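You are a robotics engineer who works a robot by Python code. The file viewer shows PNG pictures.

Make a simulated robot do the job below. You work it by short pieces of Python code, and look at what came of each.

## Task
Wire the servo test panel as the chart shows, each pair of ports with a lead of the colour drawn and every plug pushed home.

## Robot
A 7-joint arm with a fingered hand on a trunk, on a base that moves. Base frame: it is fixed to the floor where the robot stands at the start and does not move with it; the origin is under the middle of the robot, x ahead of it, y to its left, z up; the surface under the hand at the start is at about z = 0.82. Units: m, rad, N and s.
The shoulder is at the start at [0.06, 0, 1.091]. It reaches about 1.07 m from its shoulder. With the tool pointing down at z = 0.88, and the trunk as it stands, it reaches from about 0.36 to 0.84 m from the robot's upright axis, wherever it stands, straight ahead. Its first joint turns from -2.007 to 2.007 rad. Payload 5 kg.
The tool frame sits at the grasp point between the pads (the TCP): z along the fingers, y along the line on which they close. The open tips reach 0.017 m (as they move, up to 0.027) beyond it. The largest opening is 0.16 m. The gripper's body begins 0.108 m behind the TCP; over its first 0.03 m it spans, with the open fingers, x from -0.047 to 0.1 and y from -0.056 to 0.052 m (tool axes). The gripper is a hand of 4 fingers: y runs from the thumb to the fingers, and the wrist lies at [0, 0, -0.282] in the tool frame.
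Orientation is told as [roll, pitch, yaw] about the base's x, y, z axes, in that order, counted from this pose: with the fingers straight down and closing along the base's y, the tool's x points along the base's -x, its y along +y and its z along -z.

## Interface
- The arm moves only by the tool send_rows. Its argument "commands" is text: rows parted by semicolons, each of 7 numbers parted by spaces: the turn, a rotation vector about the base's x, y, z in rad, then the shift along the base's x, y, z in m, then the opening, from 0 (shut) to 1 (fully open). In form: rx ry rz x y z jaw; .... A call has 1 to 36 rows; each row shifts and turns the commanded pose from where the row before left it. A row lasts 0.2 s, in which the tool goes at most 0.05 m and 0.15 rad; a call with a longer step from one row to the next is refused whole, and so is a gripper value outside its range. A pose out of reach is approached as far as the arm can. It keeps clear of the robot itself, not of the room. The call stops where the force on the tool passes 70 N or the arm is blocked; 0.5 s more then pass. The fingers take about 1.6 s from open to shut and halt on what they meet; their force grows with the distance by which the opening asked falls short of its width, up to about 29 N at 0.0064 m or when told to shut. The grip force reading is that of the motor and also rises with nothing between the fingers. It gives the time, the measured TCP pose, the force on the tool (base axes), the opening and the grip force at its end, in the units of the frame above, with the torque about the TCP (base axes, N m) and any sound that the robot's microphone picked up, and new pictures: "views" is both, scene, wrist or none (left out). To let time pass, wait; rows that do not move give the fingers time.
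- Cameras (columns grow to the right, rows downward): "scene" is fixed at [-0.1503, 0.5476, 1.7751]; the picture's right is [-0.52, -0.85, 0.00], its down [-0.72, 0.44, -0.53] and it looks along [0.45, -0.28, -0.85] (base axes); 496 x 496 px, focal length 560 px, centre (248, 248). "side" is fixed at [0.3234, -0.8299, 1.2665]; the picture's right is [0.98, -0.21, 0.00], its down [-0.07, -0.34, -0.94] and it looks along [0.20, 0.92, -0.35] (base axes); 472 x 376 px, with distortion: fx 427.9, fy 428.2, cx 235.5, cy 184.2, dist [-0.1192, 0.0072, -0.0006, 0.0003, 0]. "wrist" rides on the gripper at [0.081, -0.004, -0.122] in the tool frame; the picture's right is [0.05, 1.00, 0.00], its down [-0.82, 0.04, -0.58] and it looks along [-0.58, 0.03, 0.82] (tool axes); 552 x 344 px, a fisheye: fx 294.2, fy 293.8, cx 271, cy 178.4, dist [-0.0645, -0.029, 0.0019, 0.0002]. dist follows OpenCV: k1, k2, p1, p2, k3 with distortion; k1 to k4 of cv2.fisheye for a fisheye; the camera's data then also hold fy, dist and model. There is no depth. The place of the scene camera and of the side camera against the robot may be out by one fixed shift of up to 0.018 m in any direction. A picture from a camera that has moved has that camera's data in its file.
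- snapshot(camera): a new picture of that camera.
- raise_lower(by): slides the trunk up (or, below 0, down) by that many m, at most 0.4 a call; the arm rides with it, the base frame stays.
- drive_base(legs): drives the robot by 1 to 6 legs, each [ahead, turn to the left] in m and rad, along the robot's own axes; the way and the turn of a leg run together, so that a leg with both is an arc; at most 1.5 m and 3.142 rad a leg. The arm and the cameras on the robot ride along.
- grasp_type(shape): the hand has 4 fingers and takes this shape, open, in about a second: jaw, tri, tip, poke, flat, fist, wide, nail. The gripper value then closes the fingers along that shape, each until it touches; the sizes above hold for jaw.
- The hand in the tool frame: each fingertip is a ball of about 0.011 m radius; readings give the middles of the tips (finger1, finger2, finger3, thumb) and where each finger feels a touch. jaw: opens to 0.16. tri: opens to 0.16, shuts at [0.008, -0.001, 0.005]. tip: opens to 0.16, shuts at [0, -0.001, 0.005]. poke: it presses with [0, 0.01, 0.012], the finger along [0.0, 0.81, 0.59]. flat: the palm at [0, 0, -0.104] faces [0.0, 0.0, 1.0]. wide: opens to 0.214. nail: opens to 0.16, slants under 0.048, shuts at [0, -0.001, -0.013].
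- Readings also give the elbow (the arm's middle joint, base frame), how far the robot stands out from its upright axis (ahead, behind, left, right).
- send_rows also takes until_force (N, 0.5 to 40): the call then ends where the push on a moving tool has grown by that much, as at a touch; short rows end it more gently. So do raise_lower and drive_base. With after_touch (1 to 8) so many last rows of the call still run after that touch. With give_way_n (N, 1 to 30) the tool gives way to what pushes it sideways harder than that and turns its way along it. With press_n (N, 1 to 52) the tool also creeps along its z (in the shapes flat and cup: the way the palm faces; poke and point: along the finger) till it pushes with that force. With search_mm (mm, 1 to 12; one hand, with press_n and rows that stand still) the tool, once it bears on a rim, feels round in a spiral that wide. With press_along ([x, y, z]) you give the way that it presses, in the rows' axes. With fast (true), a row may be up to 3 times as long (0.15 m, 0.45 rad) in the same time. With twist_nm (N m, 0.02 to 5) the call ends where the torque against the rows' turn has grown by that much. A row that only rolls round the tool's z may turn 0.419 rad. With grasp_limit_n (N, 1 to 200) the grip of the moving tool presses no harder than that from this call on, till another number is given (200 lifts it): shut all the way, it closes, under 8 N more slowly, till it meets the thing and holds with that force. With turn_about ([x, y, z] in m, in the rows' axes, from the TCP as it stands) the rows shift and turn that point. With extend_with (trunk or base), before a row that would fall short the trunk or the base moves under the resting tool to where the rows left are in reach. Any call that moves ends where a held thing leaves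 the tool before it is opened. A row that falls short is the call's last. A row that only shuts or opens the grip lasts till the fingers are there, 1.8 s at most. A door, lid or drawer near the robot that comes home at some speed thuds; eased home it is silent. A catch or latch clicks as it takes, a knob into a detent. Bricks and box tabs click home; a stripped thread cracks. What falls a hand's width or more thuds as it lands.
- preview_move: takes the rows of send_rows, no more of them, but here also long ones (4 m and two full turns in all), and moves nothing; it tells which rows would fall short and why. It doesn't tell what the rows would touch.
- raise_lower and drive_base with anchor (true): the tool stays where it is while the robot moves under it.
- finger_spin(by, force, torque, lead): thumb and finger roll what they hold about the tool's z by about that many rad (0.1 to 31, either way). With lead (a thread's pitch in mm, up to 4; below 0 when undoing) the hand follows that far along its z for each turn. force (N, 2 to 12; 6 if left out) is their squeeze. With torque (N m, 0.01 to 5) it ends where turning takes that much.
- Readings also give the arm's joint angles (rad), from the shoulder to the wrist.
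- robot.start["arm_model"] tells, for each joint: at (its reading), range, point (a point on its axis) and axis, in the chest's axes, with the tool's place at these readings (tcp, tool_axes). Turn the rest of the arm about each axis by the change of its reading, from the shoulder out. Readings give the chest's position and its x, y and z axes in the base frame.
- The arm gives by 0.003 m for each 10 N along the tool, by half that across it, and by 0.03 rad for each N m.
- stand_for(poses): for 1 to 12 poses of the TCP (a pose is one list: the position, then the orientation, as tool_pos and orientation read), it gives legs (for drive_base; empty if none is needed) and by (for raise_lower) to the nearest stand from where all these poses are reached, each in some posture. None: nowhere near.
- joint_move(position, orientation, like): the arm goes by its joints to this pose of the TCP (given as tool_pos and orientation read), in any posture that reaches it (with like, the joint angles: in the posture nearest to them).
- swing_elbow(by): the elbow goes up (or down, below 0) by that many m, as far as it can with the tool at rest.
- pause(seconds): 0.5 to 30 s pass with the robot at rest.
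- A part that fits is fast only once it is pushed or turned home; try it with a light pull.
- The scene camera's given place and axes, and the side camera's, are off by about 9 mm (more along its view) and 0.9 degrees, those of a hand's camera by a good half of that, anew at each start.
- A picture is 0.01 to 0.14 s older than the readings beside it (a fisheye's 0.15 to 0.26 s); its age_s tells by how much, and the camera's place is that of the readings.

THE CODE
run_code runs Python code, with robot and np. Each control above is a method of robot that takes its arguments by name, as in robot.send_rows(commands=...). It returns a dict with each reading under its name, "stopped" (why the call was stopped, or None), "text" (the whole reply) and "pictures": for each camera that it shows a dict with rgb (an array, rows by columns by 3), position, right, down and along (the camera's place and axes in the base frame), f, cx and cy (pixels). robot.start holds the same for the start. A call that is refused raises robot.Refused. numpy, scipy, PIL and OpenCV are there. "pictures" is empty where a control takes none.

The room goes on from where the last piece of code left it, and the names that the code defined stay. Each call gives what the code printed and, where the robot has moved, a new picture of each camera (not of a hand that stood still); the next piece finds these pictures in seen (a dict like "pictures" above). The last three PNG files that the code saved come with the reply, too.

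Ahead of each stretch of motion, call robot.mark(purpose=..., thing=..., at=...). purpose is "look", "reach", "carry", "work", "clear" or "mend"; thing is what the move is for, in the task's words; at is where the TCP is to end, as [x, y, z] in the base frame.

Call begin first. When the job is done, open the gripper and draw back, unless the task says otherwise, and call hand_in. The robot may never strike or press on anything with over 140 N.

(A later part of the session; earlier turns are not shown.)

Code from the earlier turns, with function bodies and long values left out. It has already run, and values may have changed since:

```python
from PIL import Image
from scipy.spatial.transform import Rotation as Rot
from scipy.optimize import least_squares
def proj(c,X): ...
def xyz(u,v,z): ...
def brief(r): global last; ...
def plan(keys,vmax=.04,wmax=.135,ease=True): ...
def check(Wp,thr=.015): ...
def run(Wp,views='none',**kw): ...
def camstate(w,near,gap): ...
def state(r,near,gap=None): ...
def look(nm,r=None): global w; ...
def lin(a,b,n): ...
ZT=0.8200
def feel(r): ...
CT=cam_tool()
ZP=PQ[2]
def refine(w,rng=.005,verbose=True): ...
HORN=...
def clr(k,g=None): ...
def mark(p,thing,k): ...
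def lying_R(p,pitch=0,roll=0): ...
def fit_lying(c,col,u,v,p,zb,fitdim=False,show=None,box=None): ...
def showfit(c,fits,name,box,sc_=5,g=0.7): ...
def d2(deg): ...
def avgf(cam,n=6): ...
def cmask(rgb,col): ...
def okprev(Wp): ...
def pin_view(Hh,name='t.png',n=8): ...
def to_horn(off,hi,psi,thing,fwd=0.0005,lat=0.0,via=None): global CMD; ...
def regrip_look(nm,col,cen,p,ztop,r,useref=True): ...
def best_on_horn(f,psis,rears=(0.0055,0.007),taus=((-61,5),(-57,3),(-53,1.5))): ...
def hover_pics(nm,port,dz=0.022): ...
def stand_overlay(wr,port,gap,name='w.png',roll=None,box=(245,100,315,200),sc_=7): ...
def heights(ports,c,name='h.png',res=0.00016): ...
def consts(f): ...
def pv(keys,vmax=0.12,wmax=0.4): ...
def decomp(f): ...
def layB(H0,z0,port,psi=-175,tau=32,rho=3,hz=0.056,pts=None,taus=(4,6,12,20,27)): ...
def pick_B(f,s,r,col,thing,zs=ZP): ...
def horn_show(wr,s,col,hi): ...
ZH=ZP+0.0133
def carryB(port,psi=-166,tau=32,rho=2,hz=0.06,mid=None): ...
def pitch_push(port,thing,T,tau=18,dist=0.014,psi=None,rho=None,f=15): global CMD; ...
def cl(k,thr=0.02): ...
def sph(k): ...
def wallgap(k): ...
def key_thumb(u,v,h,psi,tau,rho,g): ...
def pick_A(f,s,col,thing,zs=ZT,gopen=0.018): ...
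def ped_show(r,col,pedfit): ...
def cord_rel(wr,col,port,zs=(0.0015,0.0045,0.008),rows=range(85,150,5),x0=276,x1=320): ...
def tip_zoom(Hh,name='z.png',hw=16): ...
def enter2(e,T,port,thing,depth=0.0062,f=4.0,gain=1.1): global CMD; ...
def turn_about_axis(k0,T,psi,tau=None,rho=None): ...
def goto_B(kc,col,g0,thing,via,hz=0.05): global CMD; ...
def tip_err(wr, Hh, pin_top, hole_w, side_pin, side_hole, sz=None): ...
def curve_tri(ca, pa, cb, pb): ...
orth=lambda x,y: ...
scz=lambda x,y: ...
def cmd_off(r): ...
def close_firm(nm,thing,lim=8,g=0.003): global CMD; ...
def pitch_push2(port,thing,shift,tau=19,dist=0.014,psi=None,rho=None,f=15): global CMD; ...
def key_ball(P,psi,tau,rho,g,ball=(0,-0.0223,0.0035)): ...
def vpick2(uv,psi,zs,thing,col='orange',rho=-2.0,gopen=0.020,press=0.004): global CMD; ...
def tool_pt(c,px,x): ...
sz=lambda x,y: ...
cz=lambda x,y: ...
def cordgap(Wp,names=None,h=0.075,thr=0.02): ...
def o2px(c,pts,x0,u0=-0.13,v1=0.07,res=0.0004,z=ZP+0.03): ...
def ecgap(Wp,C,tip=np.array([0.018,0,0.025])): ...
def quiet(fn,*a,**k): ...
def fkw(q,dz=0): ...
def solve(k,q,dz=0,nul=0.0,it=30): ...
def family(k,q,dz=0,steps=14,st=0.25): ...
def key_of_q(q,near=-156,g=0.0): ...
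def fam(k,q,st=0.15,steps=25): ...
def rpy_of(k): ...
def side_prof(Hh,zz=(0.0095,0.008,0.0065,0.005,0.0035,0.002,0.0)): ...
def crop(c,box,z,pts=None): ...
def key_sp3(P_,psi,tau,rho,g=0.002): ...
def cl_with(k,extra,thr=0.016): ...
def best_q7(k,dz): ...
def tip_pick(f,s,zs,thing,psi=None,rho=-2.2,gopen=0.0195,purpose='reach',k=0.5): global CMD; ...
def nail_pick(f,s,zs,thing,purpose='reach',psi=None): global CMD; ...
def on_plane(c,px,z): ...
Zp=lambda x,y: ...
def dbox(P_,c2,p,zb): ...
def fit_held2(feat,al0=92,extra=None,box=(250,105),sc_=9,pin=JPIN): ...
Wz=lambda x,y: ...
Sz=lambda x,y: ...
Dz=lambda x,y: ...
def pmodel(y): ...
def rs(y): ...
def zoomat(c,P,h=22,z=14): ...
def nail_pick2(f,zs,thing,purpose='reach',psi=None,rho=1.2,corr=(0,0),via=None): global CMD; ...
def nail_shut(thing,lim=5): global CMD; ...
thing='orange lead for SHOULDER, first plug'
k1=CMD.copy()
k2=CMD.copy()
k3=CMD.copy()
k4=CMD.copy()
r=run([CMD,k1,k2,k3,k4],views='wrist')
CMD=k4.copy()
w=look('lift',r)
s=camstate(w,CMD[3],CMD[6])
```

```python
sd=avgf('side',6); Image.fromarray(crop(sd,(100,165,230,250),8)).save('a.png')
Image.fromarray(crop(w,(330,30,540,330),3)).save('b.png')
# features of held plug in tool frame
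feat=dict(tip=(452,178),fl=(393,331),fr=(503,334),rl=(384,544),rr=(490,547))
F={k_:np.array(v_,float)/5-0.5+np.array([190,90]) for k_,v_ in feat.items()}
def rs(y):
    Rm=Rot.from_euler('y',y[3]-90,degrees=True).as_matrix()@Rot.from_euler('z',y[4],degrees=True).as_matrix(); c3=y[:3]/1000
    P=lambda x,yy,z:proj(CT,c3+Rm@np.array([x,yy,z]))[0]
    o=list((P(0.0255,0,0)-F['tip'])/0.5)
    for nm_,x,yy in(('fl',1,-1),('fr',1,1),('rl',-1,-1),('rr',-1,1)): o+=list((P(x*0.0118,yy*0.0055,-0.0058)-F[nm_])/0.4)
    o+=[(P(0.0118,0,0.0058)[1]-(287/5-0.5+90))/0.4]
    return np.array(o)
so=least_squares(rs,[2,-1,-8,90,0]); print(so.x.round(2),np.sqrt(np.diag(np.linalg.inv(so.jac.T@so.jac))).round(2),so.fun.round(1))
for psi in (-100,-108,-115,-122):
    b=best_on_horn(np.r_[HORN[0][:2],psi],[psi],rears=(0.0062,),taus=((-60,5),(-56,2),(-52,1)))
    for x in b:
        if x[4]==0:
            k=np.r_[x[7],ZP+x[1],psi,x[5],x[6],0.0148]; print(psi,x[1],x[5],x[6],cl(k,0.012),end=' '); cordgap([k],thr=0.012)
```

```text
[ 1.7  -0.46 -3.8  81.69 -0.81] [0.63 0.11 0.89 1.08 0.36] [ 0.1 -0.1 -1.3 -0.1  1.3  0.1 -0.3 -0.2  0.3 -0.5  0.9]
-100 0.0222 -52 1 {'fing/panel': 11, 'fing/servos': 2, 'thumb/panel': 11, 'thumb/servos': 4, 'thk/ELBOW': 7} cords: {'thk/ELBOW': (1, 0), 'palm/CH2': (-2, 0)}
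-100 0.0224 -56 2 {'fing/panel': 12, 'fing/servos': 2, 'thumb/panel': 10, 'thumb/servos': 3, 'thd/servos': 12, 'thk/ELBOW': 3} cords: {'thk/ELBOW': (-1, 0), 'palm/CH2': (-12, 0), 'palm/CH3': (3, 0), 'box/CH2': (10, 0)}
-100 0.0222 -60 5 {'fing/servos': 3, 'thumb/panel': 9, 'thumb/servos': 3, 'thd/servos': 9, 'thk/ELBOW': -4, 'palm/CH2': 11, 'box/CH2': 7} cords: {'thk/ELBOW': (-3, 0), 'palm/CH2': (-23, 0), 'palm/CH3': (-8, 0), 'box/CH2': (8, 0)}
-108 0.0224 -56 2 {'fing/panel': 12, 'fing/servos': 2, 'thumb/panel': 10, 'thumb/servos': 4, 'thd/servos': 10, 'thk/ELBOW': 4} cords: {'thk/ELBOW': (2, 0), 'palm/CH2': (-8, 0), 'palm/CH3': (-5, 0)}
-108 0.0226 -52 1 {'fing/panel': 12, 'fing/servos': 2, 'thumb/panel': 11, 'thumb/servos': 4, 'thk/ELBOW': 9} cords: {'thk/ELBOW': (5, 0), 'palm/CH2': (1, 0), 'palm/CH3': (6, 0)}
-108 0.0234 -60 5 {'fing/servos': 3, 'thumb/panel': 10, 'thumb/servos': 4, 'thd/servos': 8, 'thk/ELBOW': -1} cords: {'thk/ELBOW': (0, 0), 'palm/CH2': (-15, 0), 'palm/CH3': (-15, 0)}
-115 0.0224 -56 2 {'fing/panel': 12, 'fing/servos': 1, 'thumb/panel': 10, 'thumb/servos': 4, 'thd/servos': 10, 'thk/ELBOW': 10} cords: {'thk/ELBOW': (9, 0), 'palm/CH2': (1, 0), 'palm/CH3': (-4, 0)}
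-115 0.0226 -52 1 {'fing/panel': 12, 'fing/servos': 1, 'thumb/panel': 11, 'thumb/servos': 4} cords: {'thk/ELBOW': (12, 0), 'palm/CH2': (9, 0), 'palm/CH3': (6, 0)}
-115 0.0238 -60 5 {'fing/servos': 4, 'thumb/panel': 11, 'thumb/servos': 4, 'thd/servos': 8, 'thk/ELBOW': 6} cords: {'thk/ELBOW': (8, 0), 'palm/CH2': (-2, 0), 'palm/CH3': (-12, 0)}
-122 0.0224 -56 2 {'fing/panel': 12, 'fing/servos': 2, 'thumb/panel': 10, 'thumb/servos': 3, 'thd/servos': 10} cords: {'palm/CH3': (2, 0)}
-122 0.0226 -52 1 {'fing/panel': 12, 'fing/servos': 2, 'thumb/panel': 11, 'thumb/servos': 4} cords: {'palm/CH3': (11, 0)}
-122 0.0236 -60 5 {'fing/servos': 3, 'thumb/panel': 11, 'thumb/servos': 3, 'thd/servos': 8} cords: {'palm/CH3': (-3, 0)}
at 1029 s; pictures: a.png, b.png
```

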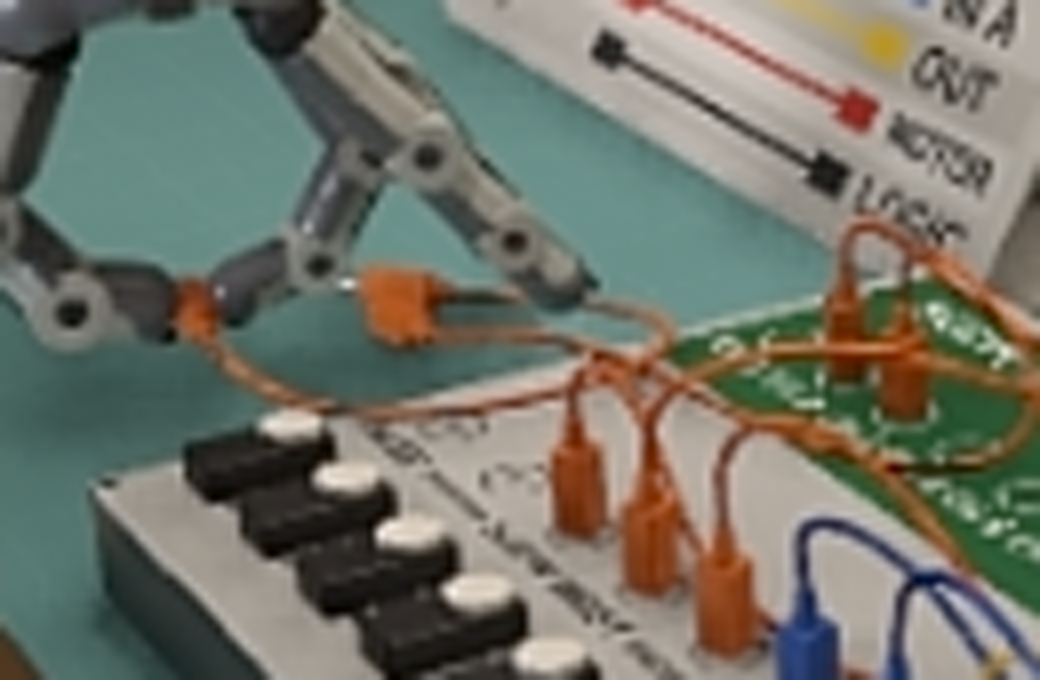

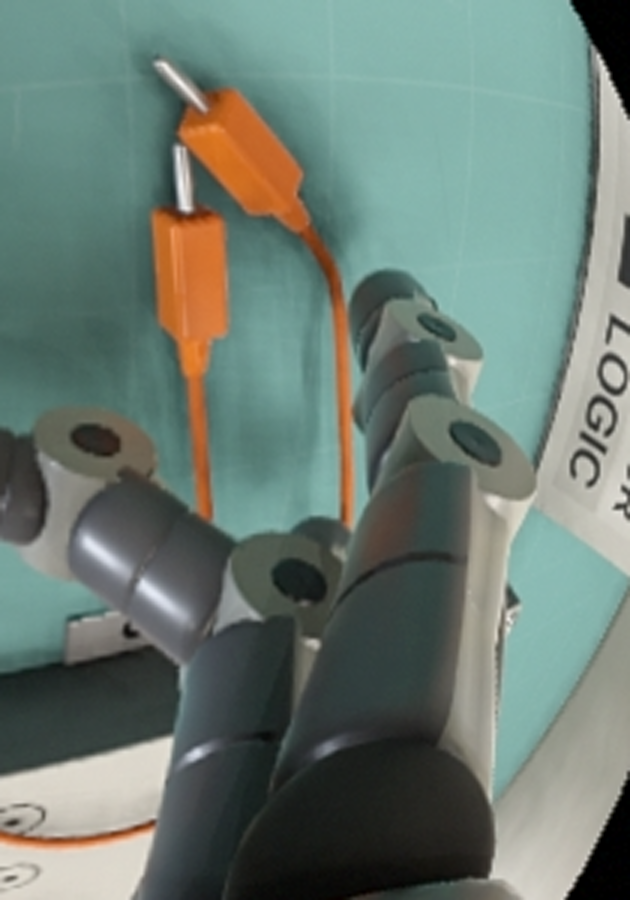

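```python
psi=-119
uv=HORN[0][:2]-0.0005*d2(psi)-0.0008*d2(psi+90)
ks=[CMD,np.array([-0.300,-0.105,ZH-0.002,-178,0,2,0]),np.array([-0.245,-0.143,ZH+0.008,-143,0,0,0]),np.r_[uv+0.027*d2(psi),ZH+0.004,psi,0,-2,0],np.r_[uv,ZH-0.002,psi,0,-2,0]]
Wp=list(plan(ks,vmax=0.018,wmax=0.12)); print(len(Wp))
if okprev(Wp):
    mark('carry',thing,ks[-1])
    r=run(Wp+[ks[-1]],views='wrist'); feel(r)
    if not r['stopped']: CMD=ks[-1].copy()
    w=look('horn',r); wr,ob=refine(w); s=camstate(wr,CMD[3],CMD[6]); print(s,CMD)
    an=np.linspace(0,2*np.pi,12,endpoint=False)
    Image.fromarray(crop(wr,(190,90,370,260),5,[xyz(HORN[0][0]+0.008*np.cos(a),HORN[0][1]+0.008*np.sin(a),ZH) for a in an])).save('w.png')
    sd=avgf('side',6); Image.fromarray(crop(sd,(100,165,230,250),8)).save('a.png')
```

```text
16
every row is in reach
t=1032.6 uvz=[-0.1763 -0.1072  0.8729] F(uvz)=[-0.1 -0.2 -0.4] gap=0.0077 gf=5.5 q=[-0.52  0.32  0.89  2.36 -0.64  0.76 -0.31] stop=None
['moment: [0.0, -0.01, 0.0]', 'fingertips: [[0.0301, 0.1013, 0.0026], [-0.0002, 0.0131, -0.0124], [-0.0299, 0.1112, -0.0026], [0.0003, -0.0182, -0.0138]]', 'touch: [-, [0.0002, 0.0047, -0.0117], -, [0.0001, -0.0067, -0.0143]]', "joints allow a turn about the tool's z of: [3.665, -2.967]"]
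rings ['CH1', 'CH2', 'CH4', 'CH5', 'SHOULDER', 'ELBOW', 'WRIST'] d [ 1.4  0.   0.9 -5.   2.5  0.1] rms 0.32
[  -0.176    -0.1069    0.8678 -119.2863   -0.0198   -2.2032    0.    ] [  -0.1765   -0.1084    0.8678 -119.        0.       -2.        0.    ]
at 1033 s; pictures: scene, wrist, side, w.png, a.png
```

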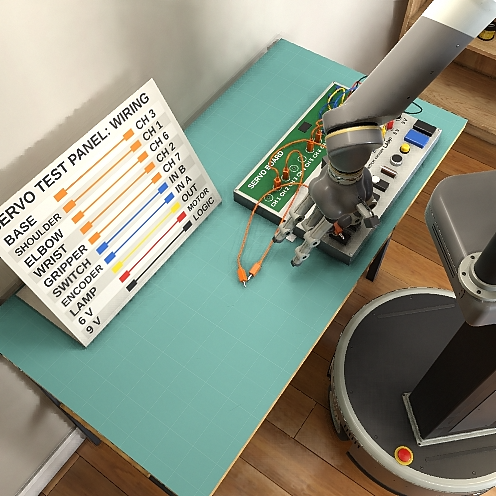

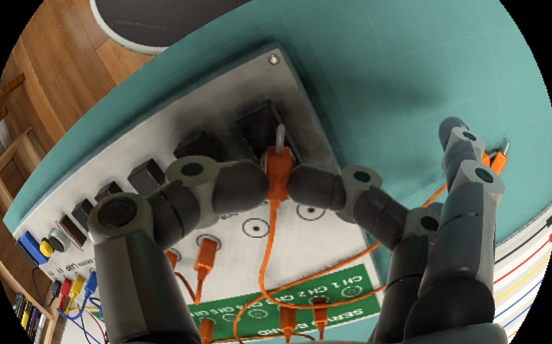

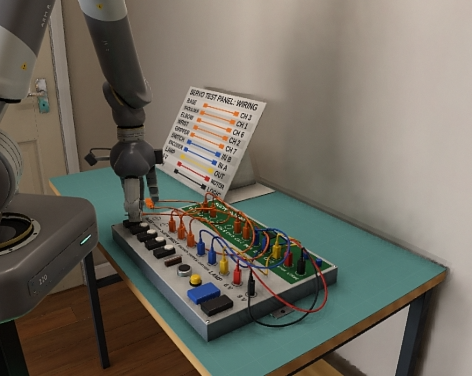

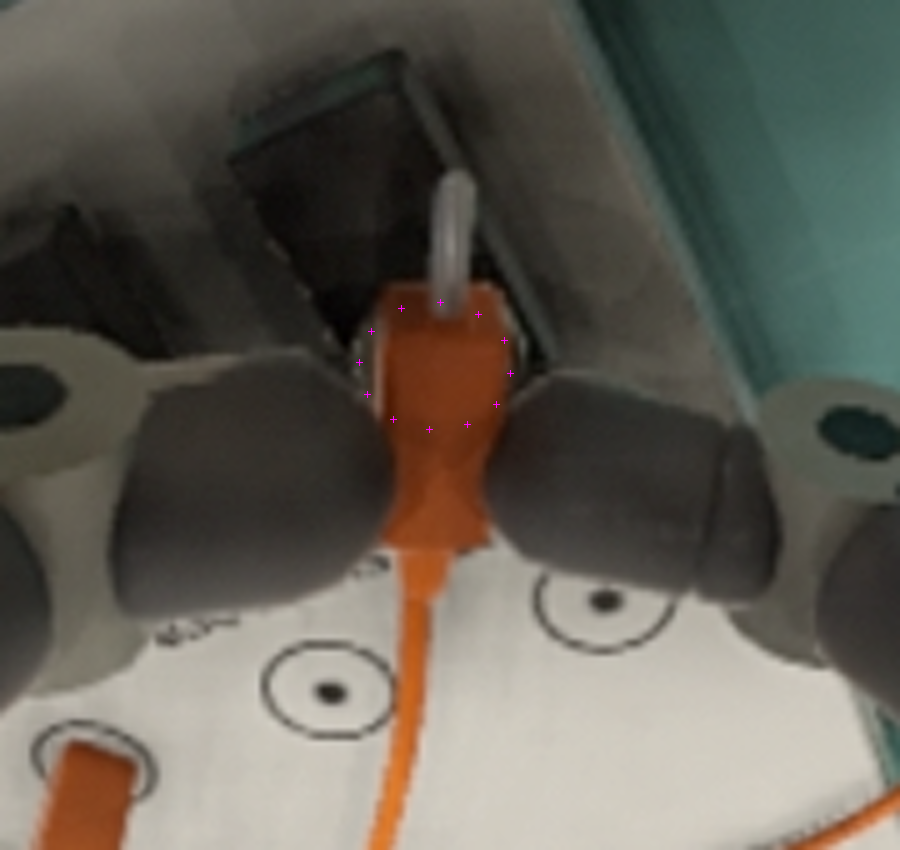

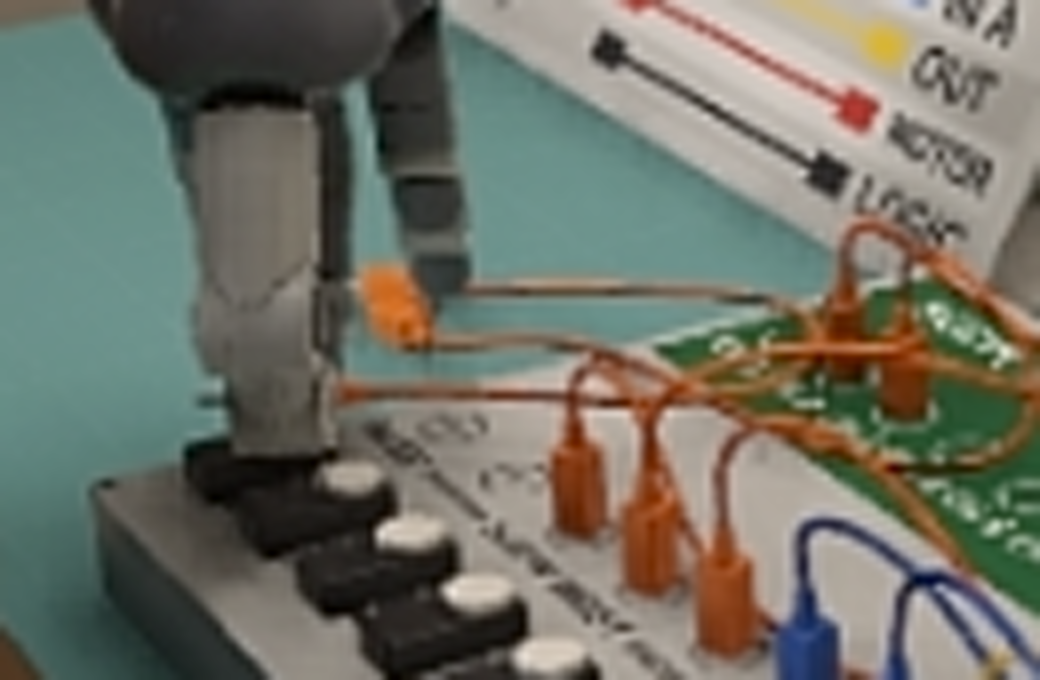

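```python
k2=CMD.copy(); k2[2]-=0.0065; k2[5]=-1.2
mark('carry',thing,k2)
r=run(list(lin(CMD,k2,6)),until_force=1.6,views='wrist'); CMD=k2.copy(); feel(r)
if r['stopped']: CMD[:3]+=cmd_off(r)
w=look('sd',r); wr,ob=refine(w); s=camstate(wr,CMD[3],CMD[6]); print(s,CMD,'key z - ZH mm',(s[2]-ZH)*1000)
Image.fromarray(crop(wr,(190,90,370,260),5,[xyz(HORN[0][0]+0.008*np.cos(a),HORN[0][1]+0.008*np.sin(a),ZH) for a in an])).save('w.png')
sd=avgf('side',6); Image.fromarray(crop(sd,(110,195,170,240),16)).save('a.png')
```

```text
t=1034.1 uvz=[-0.1761 -0.1074  0.8705] F(uvz)=[-0.2  0.2  0.3] gap=0.0077 gf=5.1 q=[-0.52  0.32  0.88  2.36 -0.64  0.75 -0.3 ] stop=stopped in row 5: the force on the tool changed by as much as was asked; the commanded pose now lies on the row's line, as far along as the tool got
['moment: [-0.04, -0.02, -0.01]', 'fingertips: [[0.0301, 0.1013, 0.0026], [-0.0002, 0.0131, -0.0124], [-0.0299, 0.1112, -0.0026], [0.0003, -0.0182, -0.0138]]', 'touch: [-, [0.0002, 0.0049, -0.0115], -, [0.0, -0.0074, -0.0141]]', "joints allow a turn about the tool's z of: [3.665, -2.967]"]
rings ['CH1', 'CH2', 'CH4', 'CH5', 'BASE', 'SHOULDER', 'ELBOW'] d [ 0.7 -1.   0.5 -0.1  0.4 -3.4] rms 0.15
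[  -0.1764   -0.1071    0.8653 -119.4017    0.1457   -1.8613    0.    ] [  -0.1766   -0.1079    0.8645 -119.        0.       -1.2       0.    ] key z - ZH mm -4.493604988016986
at 1034 s; pictures: scene, wrist, side, w.png, a.png
```

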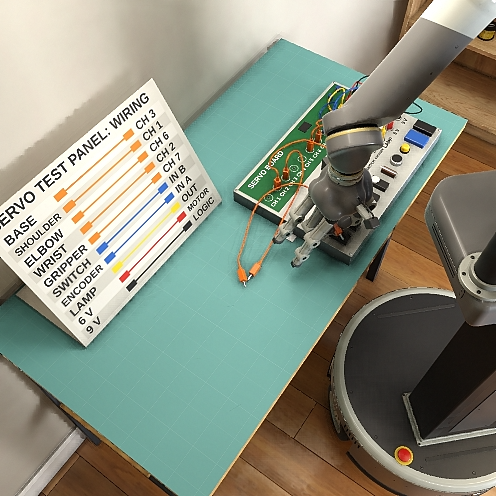

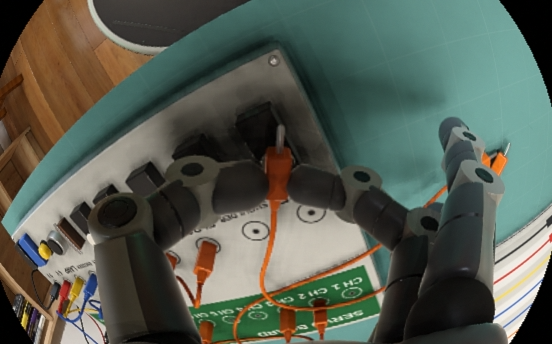

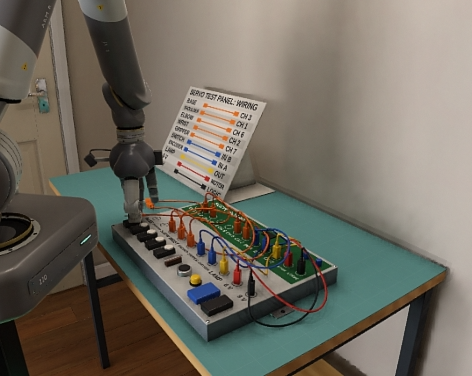

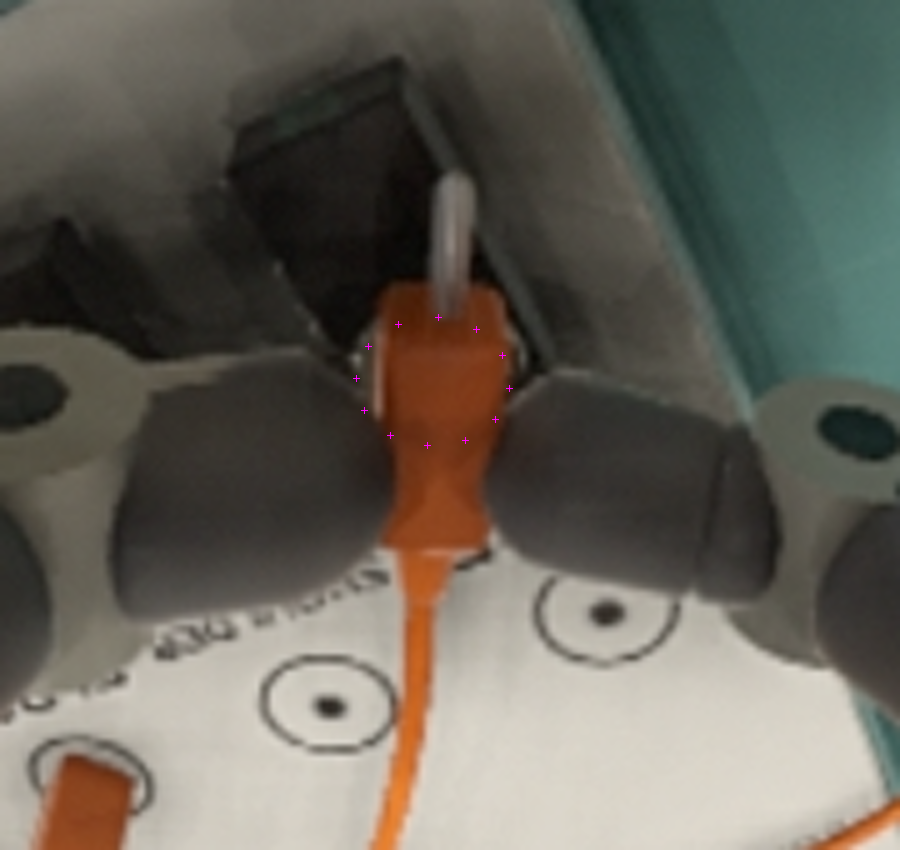

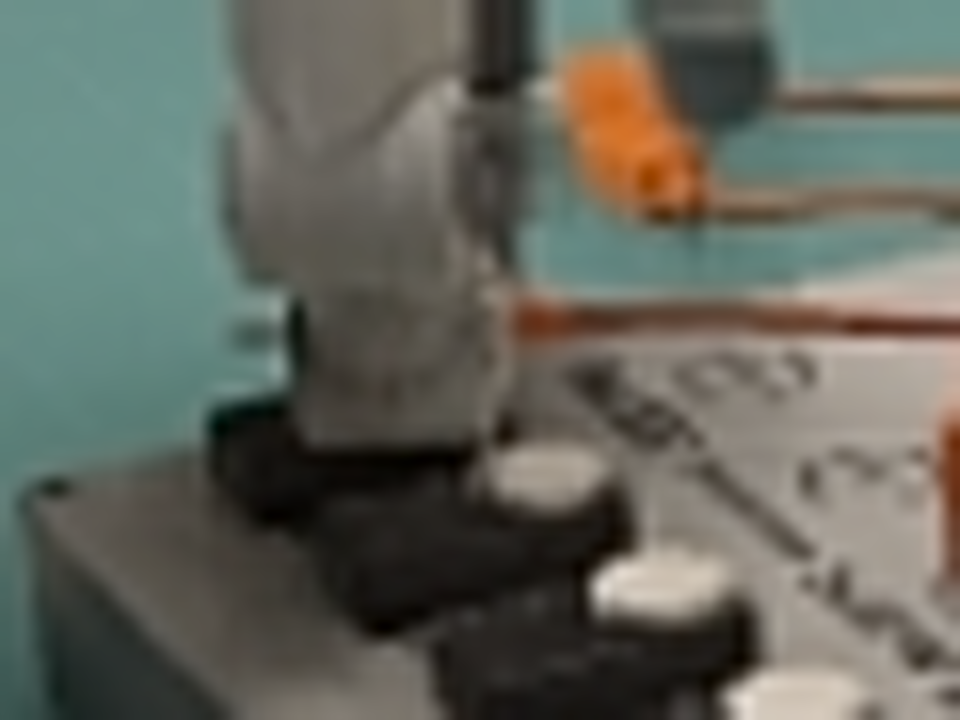

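```python
ka=CMD.copy(); ka[6]=0.0135; kb=CMD.copy(); kb[6]=0.019; kb[2]+=0.001
mark('clear',thing,kb)
r=run([CMD,ka,kb,kb],views='wrist'); CMD=kb.copy(); feel(r)
w=look('rel',r); wr,ob=refine(w); s=camstate(wr,CMD[3],CMD[6]); print(s)
fc,er=fit_lying(wr,'orange',HORN[0][0],HORN[0][1],-119,ZH); print(fc,er,(fc[:2]-HORN[0][:2])*1000)
showfit(wr,[[xyz(fc[0],fc[1],ZH+0.006),lying_R(fc[2])]],'w.png',(190,90,370,260),5)
```

```text
t=1035.6 uvz=[-0.1753 -0.1074  0.8707] F(uvz)=[ 0.8  0.9 -0.3] gap=0.0198 gf=0.0 q=[-0.52  0.31  0.88  2.37 -0.64  0.74 -0.3 ] stop=None
['moment: [-0.01, 0.01, 0.03]', 'fingertips: [[0.0302, 0.12, -0.0105], [0.0005, 0.0194, -0.0122], [-0.0299, 0.1175, -0.0077], [0.0004, -0.0233, -0.014]]', "joints allow a turn about the tool's z of: [3.665, -2.967]"]
rings ['CH1', 'CH2', 'CH3', 'CH4', 'CH5', 'BASE', 'SHOULDER', 'ELBOW', 'WRIST'] d [ 0.4 -2.   1.4 -1.2  3.  -2.4] rms 0.09
[  -0.1758   -0.1078    0.8663 -119.3065    0.2966   -1.5741    0.019 ]
[  -0.1771   -0.1091 -134.2873    0.024     0.012 ] 0.22144651381033625 [-1.0253  0.1072]
at 1036 s; pictures: scene, wrist, side, w.png
```

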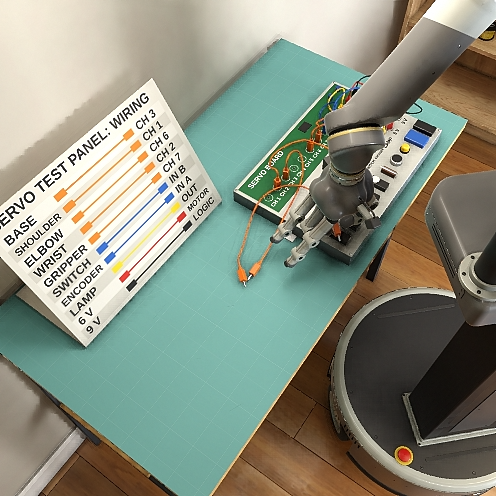

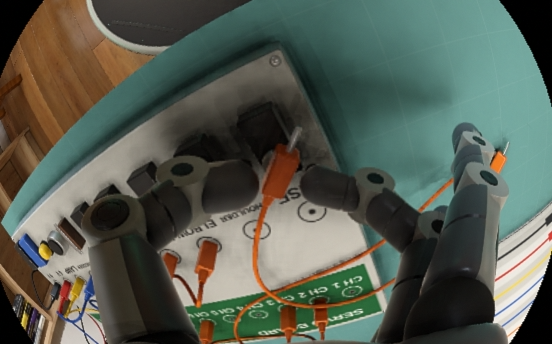

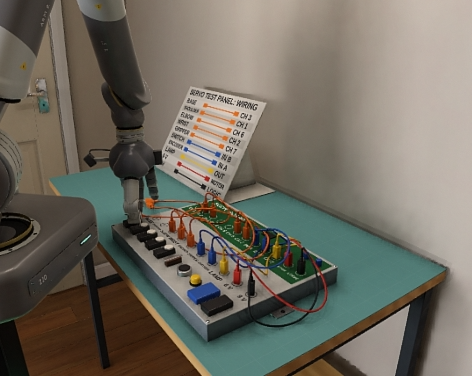

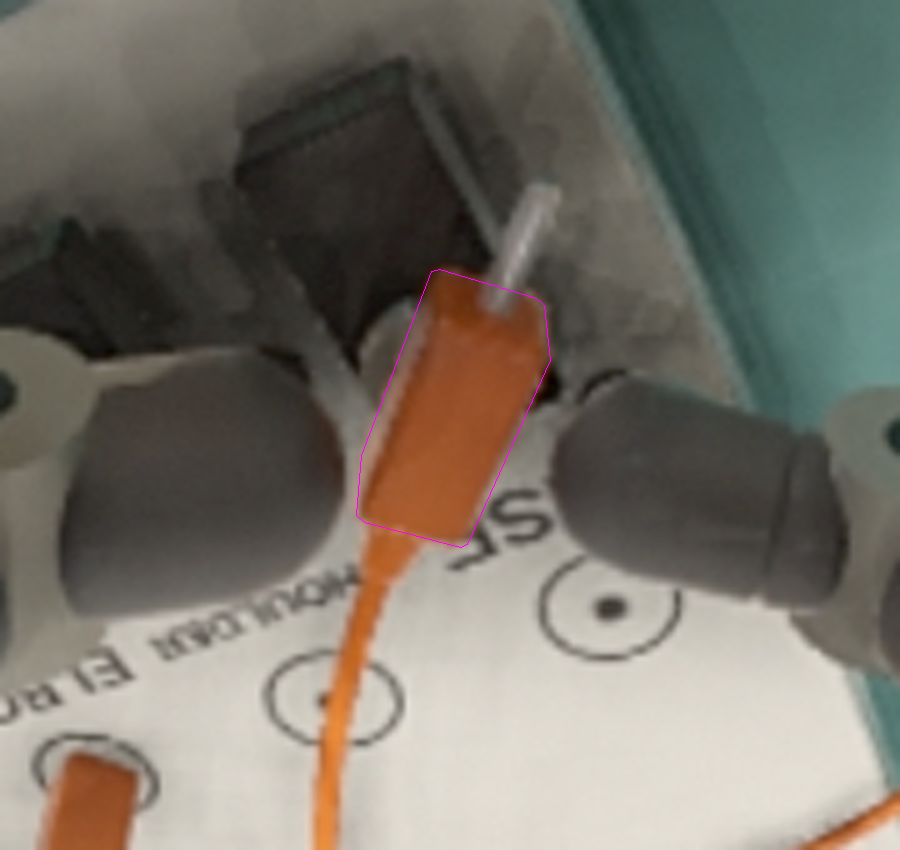

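```python
pp=-135.5
for psi in (-124,-130,-135):
    b=best_on_horn(np.r_[fc[:2],pp],[psi],rears=(0.0060,),taus=((-60,5),(-57,3),(-54,1.5)))
    for x in b:
        if x[4]==0:
            k=np.r_[x[7],ZP+x[1],psi,x[5],x[6],0.0148]; print(psi,'dz %.1f'%((ZP+x[1]-ZH)*1000),x[5],x[6],clr(k),cl(k,0.008),end=' '); cordgap([k],thr=0.012)
Image.fromarray(crop(avgf('side',6),(100,165,260,260),7)).save('a.png')
```

```text
-124 dz 9.1 -54 1.5 {'th': (1.3, 3), 'fi': (0.2, 0), 'nail': (5.6, 0), 'sp': (0.1, 0)} {'fing/servos': 1, 'thumb/servos': 3} cords: {'palm/ELBOW': (11, 0), 'palm/CH3': (10, 0)}
-124 dz 8.9 -57 3 {'th': (0.1, 3), 'fi': (0.3, 0), 'nail': (5.1, 0), 'sp': (1.5, 0)} {'fing/servos': 2, 'thumb/servos': 3} cords: {'palm/ELBOW': (10, 0), 'palm/CH3': (4, 0)}
-124 dz 10.1 -60 5 {'th': (-0.0, 3), 'fi': (2.0, 0), 'nail': (5.7, 0), 'sp': (5.4, 0)} {'fing/servos': 3, 'thumb/servos': 3, 'thd/servos': 8} cords: {'palm/ELBOW': (10, 0), 'palm/CH3': (1, 0)}
-130 dz 8.5 -57 3 {'th': (0.5, 4), 'fi': (0.4, 0), 'nail': (4.7, 0), 'sp': (1.1, 0)} {'fing/servos': 2, 'thumb/servos': 2} cords: {'palm/ELBOW': (3, 0), 'palm/WRIST': (10, 0)}
-130 dz 9.1 -54 1.5 {'th': (2.1, 3), 'fi': (0.6, 0), 'nail': (5.6, 0), 'sp': (0.1, 0)} {'fing/servos': 2, 'thumb/servos': 3} cords: {'palm/ELBOW': (5, 0)}
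-130 dz 9.5 -60 5 {'th': (-0.0, 4), 'fi': (1.8, 0), 'nail': (5.1, 0), 'sp': (4.8, 0)} {'fing/servos': 3, 'thumb/servos': 2, 'thd/servos': 7} cords: {'palm/ELBOW': (3, 0), 'palm/WRIST': (7, 0)}
-135 dz 8.3 -57 3 {'th': (1.2, 0), 'fi': (0.6, 0), 'nail': (4.5, 0), 'sp': (0.9, 0)} {'fing/servos': 2, 'thumb/servos': 1} cords: {'palm/ELBOW': (-2, 0), 'palm/WRIST': (0, 0)}
-135 dz 9.1 -54 1.5 {'th': (2.3, 0), 'fi': (1.0, 0), 'nail': (5.6, 0), 'sp': (0.1, 0)} {'fing/servos': 2, 'thumb/servos': 2} cords: {'palm/ELBOW': (0, 0), 'palm/WRIST': (5, 0)}
-135 dz 8.5 -60 5 {'th': (-0.0, 5), 'fi': (1.2, 0), 'nail': (4.1, 0), 'sp': (3.8, 0)} {'fing/servos': 2, 'thumb/servos': 1, 'thd/servos': 6} cords: {'palm/ELBOW': (-2, 0), 'palm/WRIST': (-4, 0)}
at 1036 s; pictures: a.png
```

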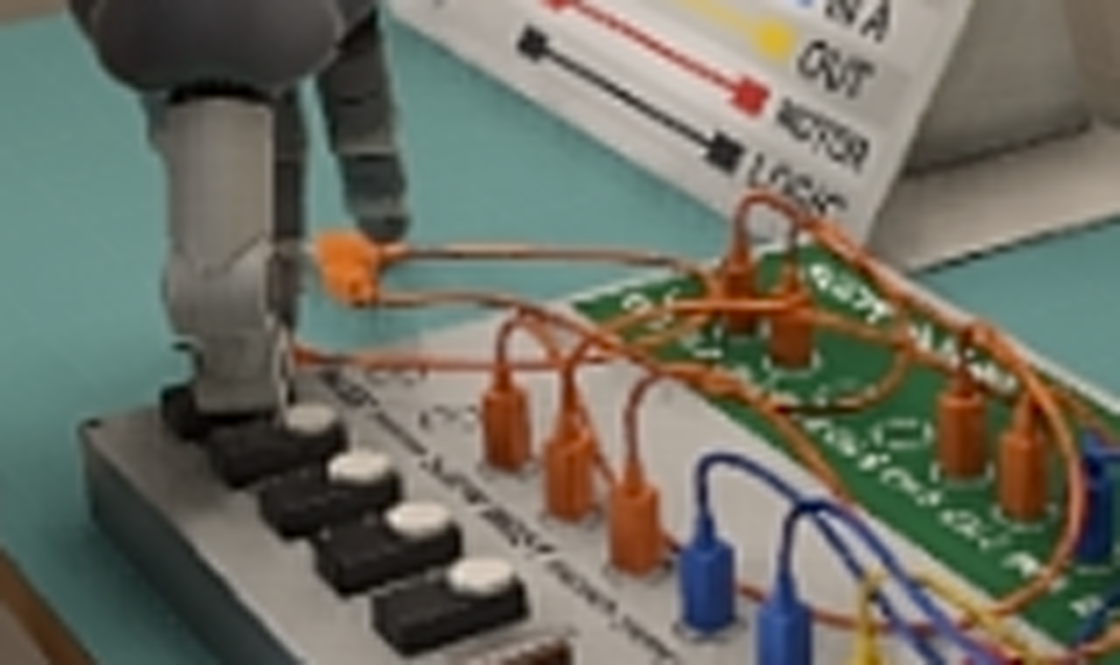

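```python
def nail_to_regrip(cen,p,psi,thing,rear=0.0060,tau=-57,rho=3.5,dz=0.0072,g=0.0155,corr=(0,0),stop=0.0):
    global CMD
    uv=cen-(0.012-rear)*d2(p)+np.array(corr)
    k3=np.array([uv[0],uv[1],ZH+dz+stop,psi,tau,rho,g])
    k1=CMD.copy(); k1[2]+=0.012; k1[6]=0.026
    k2=np.array([uv[0],uv[1],ZH+0.030,(psi+CMD[3])/2,tau*0.33,rho*0.5,0.035])
    Wa=list(plan([CMD,k1,k2],vmax=0.014,wmax=0.13))
    k2o=k2.copy(); k2o[6]=0.16
    km=k3.copy(); km[2]=ZH+0.028; km[4]=tau*0.9; km[6]=0.02
    kn=k3.copy(); kn[2]+=0.009; kn[6]=g+0.002
    Wb=[k2o]+[np.r_[k[:6],gg] for k,gg in zip(lin(k2o,km,7)[1:],np.linspace(0.135,g+0.002,7))]+[(km+kn)/2*[1,1,1,1,1,1,0]+[0,0,0,0,0,0,g+0.002],kn,(kn+k3)/2,k3]
    check(Wb,0.004)
    if not okprev(Wa+Wb[1:]): return None
    mark('clear',thing,k2); r=run(Wa); CMD=k2.copy()
    mark('reach',thing,k3); r=robot.grasp_type(shape='tip'); brief(r); CMD=k2o.copy()
    w=look('top',r); wr,ob=refine(w); f,er=fit_lying(wr,'orange',cen[0],cen[1],p,ZH); print('plug now',f[:3],er)
    if er>0.3 or np.linalg.norm(f[:2]-cen)>0.0025 or abs((f[2]-p+180)%360-180)>9:
        showfit(wr,[[xyz(f[0],f[1],ZH+0.006),lying_R(f[2])]],'w.png',(190,60,370,230),5); print('moved'); return r
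    r=run(Wb+[k3],views='wrist'); CMD=k3.copy(); feel(r)
    regrip_look('rg','orange',f[:2],f[2],ZH,r); return r
r=nail_to_regrip(fc[:2],-135.5,-131,thing)
```

```text
rows 11 tight: {'fing/servos': (1, 11), 'thumb/servos': (1, 11)}
every row is in reach
t=1037.3 uvz=[-0.1701 -0.1032  0.9044] F(uvz)=[ 1.1 -0.9  0.1] gap=0.0334 gf=0.0 q=[-0.19  0.41  1.02  2.25 -0.34  0.97 -0.76] stop=None
t=1038.2 uvz=[-0.17   -0.1027  0.904 ] F(uvz)=[-0.1  0.7  0.3] gap=0.1593 gf=0.1 q=[-0.19  0.41  1.01  2.25 -0.34  0.97 -0.76] stop=None
rings ['CH1', 'CH3', 'BASE', 'SHOULDER', 'ELBOW', 'WRIST'] d [-0.4 -1.3 -0.4 -1.1  1.5 -0.8] rms 0.06
plug now [  -0.1775   -0.1098 -135.2781] 0.11342648009105165
t=1041.1 uvz=[-0.1694 -0.1026  0.8817] F(uvz)=[ 2.3 -4.6 11.6] gap=0.0375 gf=5.4 q=[-0.09  0.96  0.9   1.99 -0.33  1.37 -1.1 ] stop=None
['moment: [-0.5, 0.27, -0.01]', 'fingertips: [[0.03, 0.122, -0.0127], [0.0005, 0.017, 0.0052], [-0.0301, 0.1225, -0.0129], [0.0002, -0.0417, 0.0042]]', 'touch: [-, -, -, [-0.0077, -0.0442, 0.0092]]', "joints allow a turn about the tool's z of: [6.109, -2.443]"]
rings ['BASE', 'SHOULDER', 'ELBOW'] d [ 0.6 -1.3  0.3 -0.5 -0.3 -0.8] rms 0.04
plug [  -0.1777   -0.1105 -132.7828] rms 0.11 from rear 3.8 left -2.5 above axis 4.8 relyaw -1.8
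at 1041 s; pictures: scene, wrist, side, w.png
```

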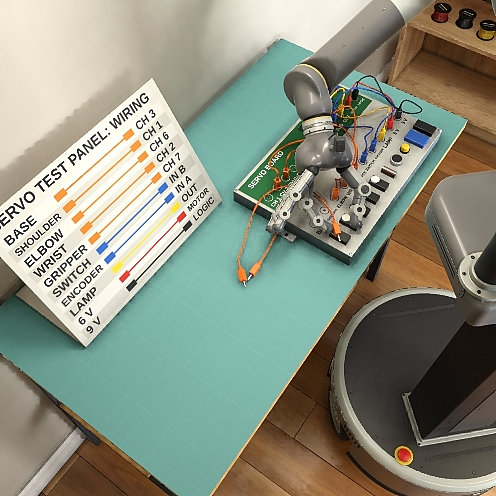

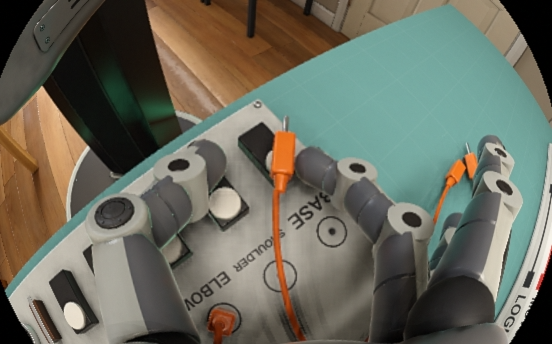

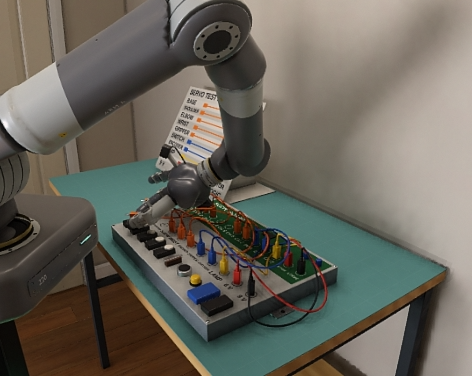

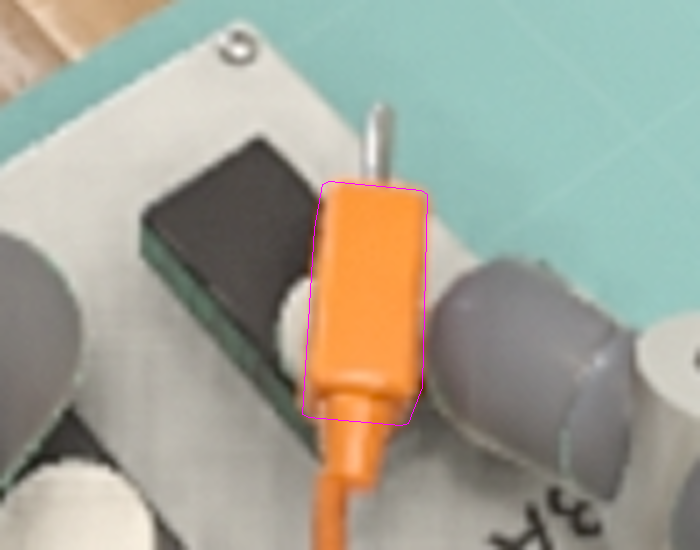

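```python
k3=CMD.copy(); ku=CMD.copy(); ku[2]+=0.009; ku[6]=0.0165
mark('mend',thing,ku)
r=run([CMD,(CMD+ku)/2,ku,ku,ku,ku],views='wrist'); CMD=ku.copy(); feel(r)
f,s,rear,left,ab=regrip_look('rg','orange',np.array([-0.1777,-0.1105]),-133,ZH,r); print(s,CMD)
```

```text
t=1042.6 uvz=[-0.1696 -0.1016  0.8877] F(uvz)=[-0.8 -0.2 -0.5] gap=0.0202 gf=2.2 q=[-0.08  0.95  0.92  2.   -0.32  1.36 -1.11] stop=None
['moment: [0.01, 0.02, -0.02]', 'fingertips: [[0.0311, 0.1242, -0.0142], [0.0, 0.018, 0.0054], [-0.0299, 0.1233, -0.0152], [0.0, -0.0243, 0.0038]]', "joints allow a turn about the tool's z of: [6.109, -2.443]"]
rings ['BASE', 'SHOULDER', 'ELBOW'] d [ 1.7 -1.2 -0.3 -0.6 -0.6 -1.6] rms 0.04
plug [  -0.1746   -0.1131 -133.7096] rms 0.12 from rear 3.9 left 4.4 above axis 10.5 relyaw -2.7
[  -0.1722   -0.1043    0.8866 -130.9178  -56.9606    3.2307    0.0165] [  -0.1728   -0.1049    0.886  -131.      -57.        3.5       0.0165]
at 1043 s; pictures: scene, wrist, side, w.png
```

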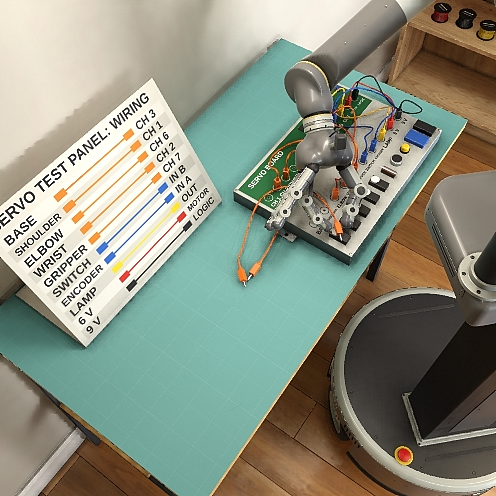

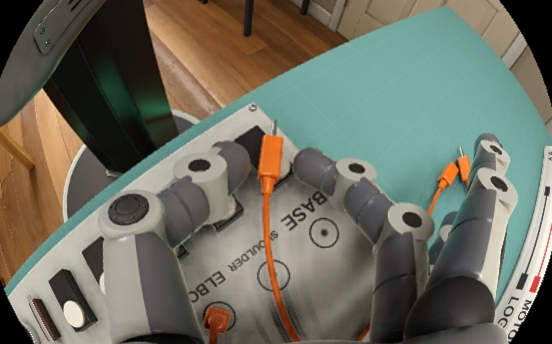

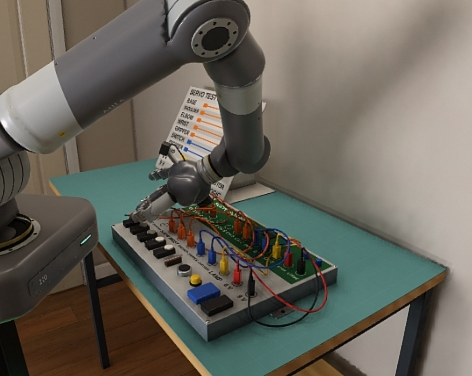

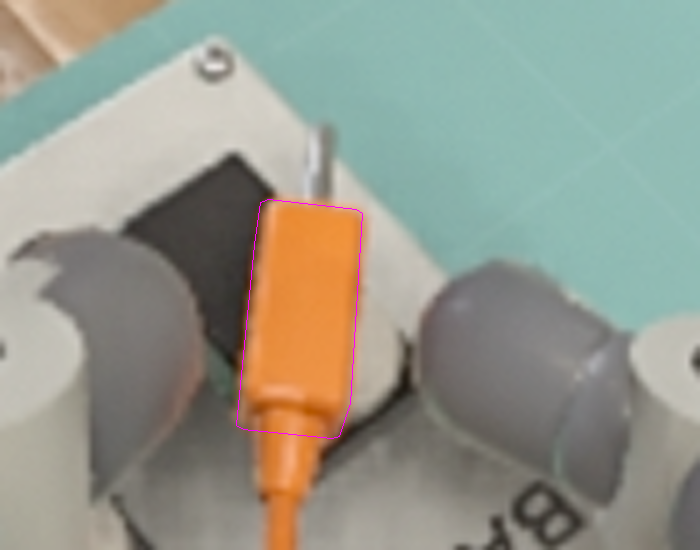

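```python
fp=f.copy()
res=[]
for psi in (-128,-133,-138):
  for rho in (-1,1,3):
    for lat in (0,-0.0015,-0.003,-0.004):
        uv=fp[:2]-(0.012-0.0058)*d2(fp[2])+lat*d2(fp[2]+90)
        zz=[]
        for g_ in (0.0155-2*lat,0.010):
            for z in np.arange(0.016,0.028,0.0002):
                c=clr([uv[0],uv[1],ZP+z,psi,-57,rho,g_])
                if min(c['th'][0],c['fi'][0],c['nail'][0])>=0: break
            zz.append((round((z-0.0133)*1000,1),min(('th','fi'),key=lambda n:c[n][0])))
        res.append((psi,rho,lat,zz))
for x in res: print(x)
```

```text
(-128, -1, 0, [(np.float64(11.1), 'fi'), (np.float64(11.7), 'fi')])
(-128, -1, -0.0015, [(np.float64(9.9), 'fi'), (np.float64(11.3), 'fi')])
(-128, -1, -0.003, [(np.float64(9.3), 'fi'), (np.float64(10.9), 'fi')])
(-128, -1, -0.004, [(np.float64(8.3), 'fi'), (np.float64(10.3), 'fi')])
(-128, 1, 0, [(np.float64(10.5), 'fi'), (np.float64(11.3), 'fi')])
(-128, 1, -0.0015, [(np.float64(9.3), 'fi'), (np.float64(10.9), 'fi')])
(-128, 1, -0.003, [(np.float64(8.5), 'fi'), (np.float64(10.3), 'fi')])
(-128, 1, -0.004, [(np.float64(7.7), 'th'), (np.float64(9.9), 'fi')])
(-128, 3, 0, [(np.float64(9.9), 'fi'), (np.float64(10.7), 'fi')])
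(-128, 3, -0.0015, [(np.float64(8.7), 'fi'), (np.float64(10.5), 'fi')])
(-128, 3, -0.003, [(np.float64(8.5), 'th'), (np.float64(9.9), 'fi')])
(-128, 3, -0.004, [(np.float64(8.7), 'th'), (np.float64(9.3), 'fi')])
(-133, -1, 0, [(np.float64(10.9), 'fi'), (np.float64(11.7), 'fi')])
(-133, -1, -0.0015, [(np.float64(9.7), 'fi'), (np.float64(11.3), 'fi')])
(-133, -1, -0.003, [(np.float64(8.7), 'fi'), (np.float64(10.7), 'fi')])
(-133, -1, -0.004, [(np.float64(7.7), 'fi'), (np.float64(10.1), 'fi')])
(-133, 1, 0, [(np.float64(10.3), 'fi'), (np.float64(11.1), 'fi')])
(-133, 1, -0.0015, [(np.float64(8.9), 'fi'), (np.float64(10.7), 'fi')])
(-133, 1, -0.003, [(np.float64(8.1), 'fi'), (np.float64(10.1), 'fi')])
(-133, 1, -0.004, [(np.float64(7.1), 'th'), (np.float64(9.7), 'fi')])
(-133, 3, 0, [(np.float64(9.7), 'fi'), (np.float64(10.7), 'fi')])
(-133, 3, -0.0015, [(np.float64(8.3), 'fi'), (np.float64(10.3), 'fi')])
(-133, 3, -0.003, [(np.float64(8.1), 'th'), (np.float64(9.7), 'fi')])
(-133, 3, -0.004, [(np.float64(8.1), 'th'), (np.float64(9.1), 'fi')])
(-138, -1, 0, [(np.float64(10.7), 'fi'), (np.float64(11.5), 'fi')])
(-138, -1, -0.0015, [(np.float64(9.3), 'fi'), (np.float64(11.1), 'fi')])
(-138, -1, -0.003, [(np.float64(8.1), 'fi'), (np.float64(10.5), 'fi')])
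(-138, -1, -0.004, [(np.float64(6.7), 'fi'), (np.float64(9.9), 'fi')])
(-138, 1, 0, [(np.float64(10.1), 'fi'), (np.float64(11.1), 'fi')])
(-138, 1, -0.0015, [(np.float64(8.7), 'fi'), (np.float64(10.7), 'fi')])
(-138, 1, -0.003, [(np.float64(7.3), 'fi'), (np.float64(9.9), 'fi')])
(-138, 1, -0.004, [(np.float64(6.5), 'th'), (np.float64(9.5), 'fi')])
(-138, 3, 0, [(np.float64(9.5), 'fi'), (np.float64(10.5), 'fi')])
(-138, 3, -0.0015, [(np.float64(7.9), 'fi'), (np.float64(10.1), 'fi')])
(-138, 3, -0.003, [(np.float64(7.7), 'th'), (np.float64(9.5), 'fi')])
(-138, 3, -0.004, [(np.float64(7.7), 'th'), (np.float64(8.9), 'fi')])
at 1043 s; pictures: none, as the robot has not moved
```

```python
uv=fp[:2]-(0.012-0.0058)*d2(fp[2])-0.0046*d2(fp[2]+90)-0.6*(s[:2]-CMD[:2])
k3=np.array([uv[0],uv[1],ZH+0.0068,-133.5,-57,2,0.022])
km=k3.copy(); km[2]+=0.006
mark('reach',thing,k3)
r=run([CMD,km,(km+k3)/2,k3,k3],views='wrist',grasp_limit_n=9); CMD=k3.copy(); feel(r)
f,s,rear,left,ab=regrip_look('rg','orange',fp[:2],-133,ZH,r); print(s,CMD)
```

```text
t=1043.8 uvz=[-0.1706 -0.1047  0.8795] F(uvz)=[-0.7 -0.3  2.7] gap=0.0209 gf=0.0 q=[-0.08  0.95  0.9   2.01 -0.3   1.32 -1.08] stop=None
['moment: [-0.09, 0.0, 0.0]', 'fingertips: [[0.0299, 0.1237, -0.0155], [-0.0002, 0.0218, 0.006], [-0.0303, 0.1252, -0.0148], [0.0005, -0.0235, 0.0046]]', 'touch: [-, -, -, [-0.0105, -0.0286, 0.0005]]', "joints allow a turn about the tool's z of: [5.934, -2.443]"]
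rings ['BASE', 'SHOULDER'] d [ 1.  -0.1  0.3  0.1 -0.4 -1.3] rms 0.06
plug [  -0.1756   -0.1126 -133.4333] rms 0.12 from rear 5.1 left 3.3 above axis 2.0 relyaw 0.1
[  -0.1733   -0.1053    0.8777 -133.1776  -56.7834    1.7923    0.022 ] [  -0.174    -0.1058    0.8766 -133.5     -57.        2.        0.022 ]
at 1044 s; pictures: scene, wrist, side, w.png
```

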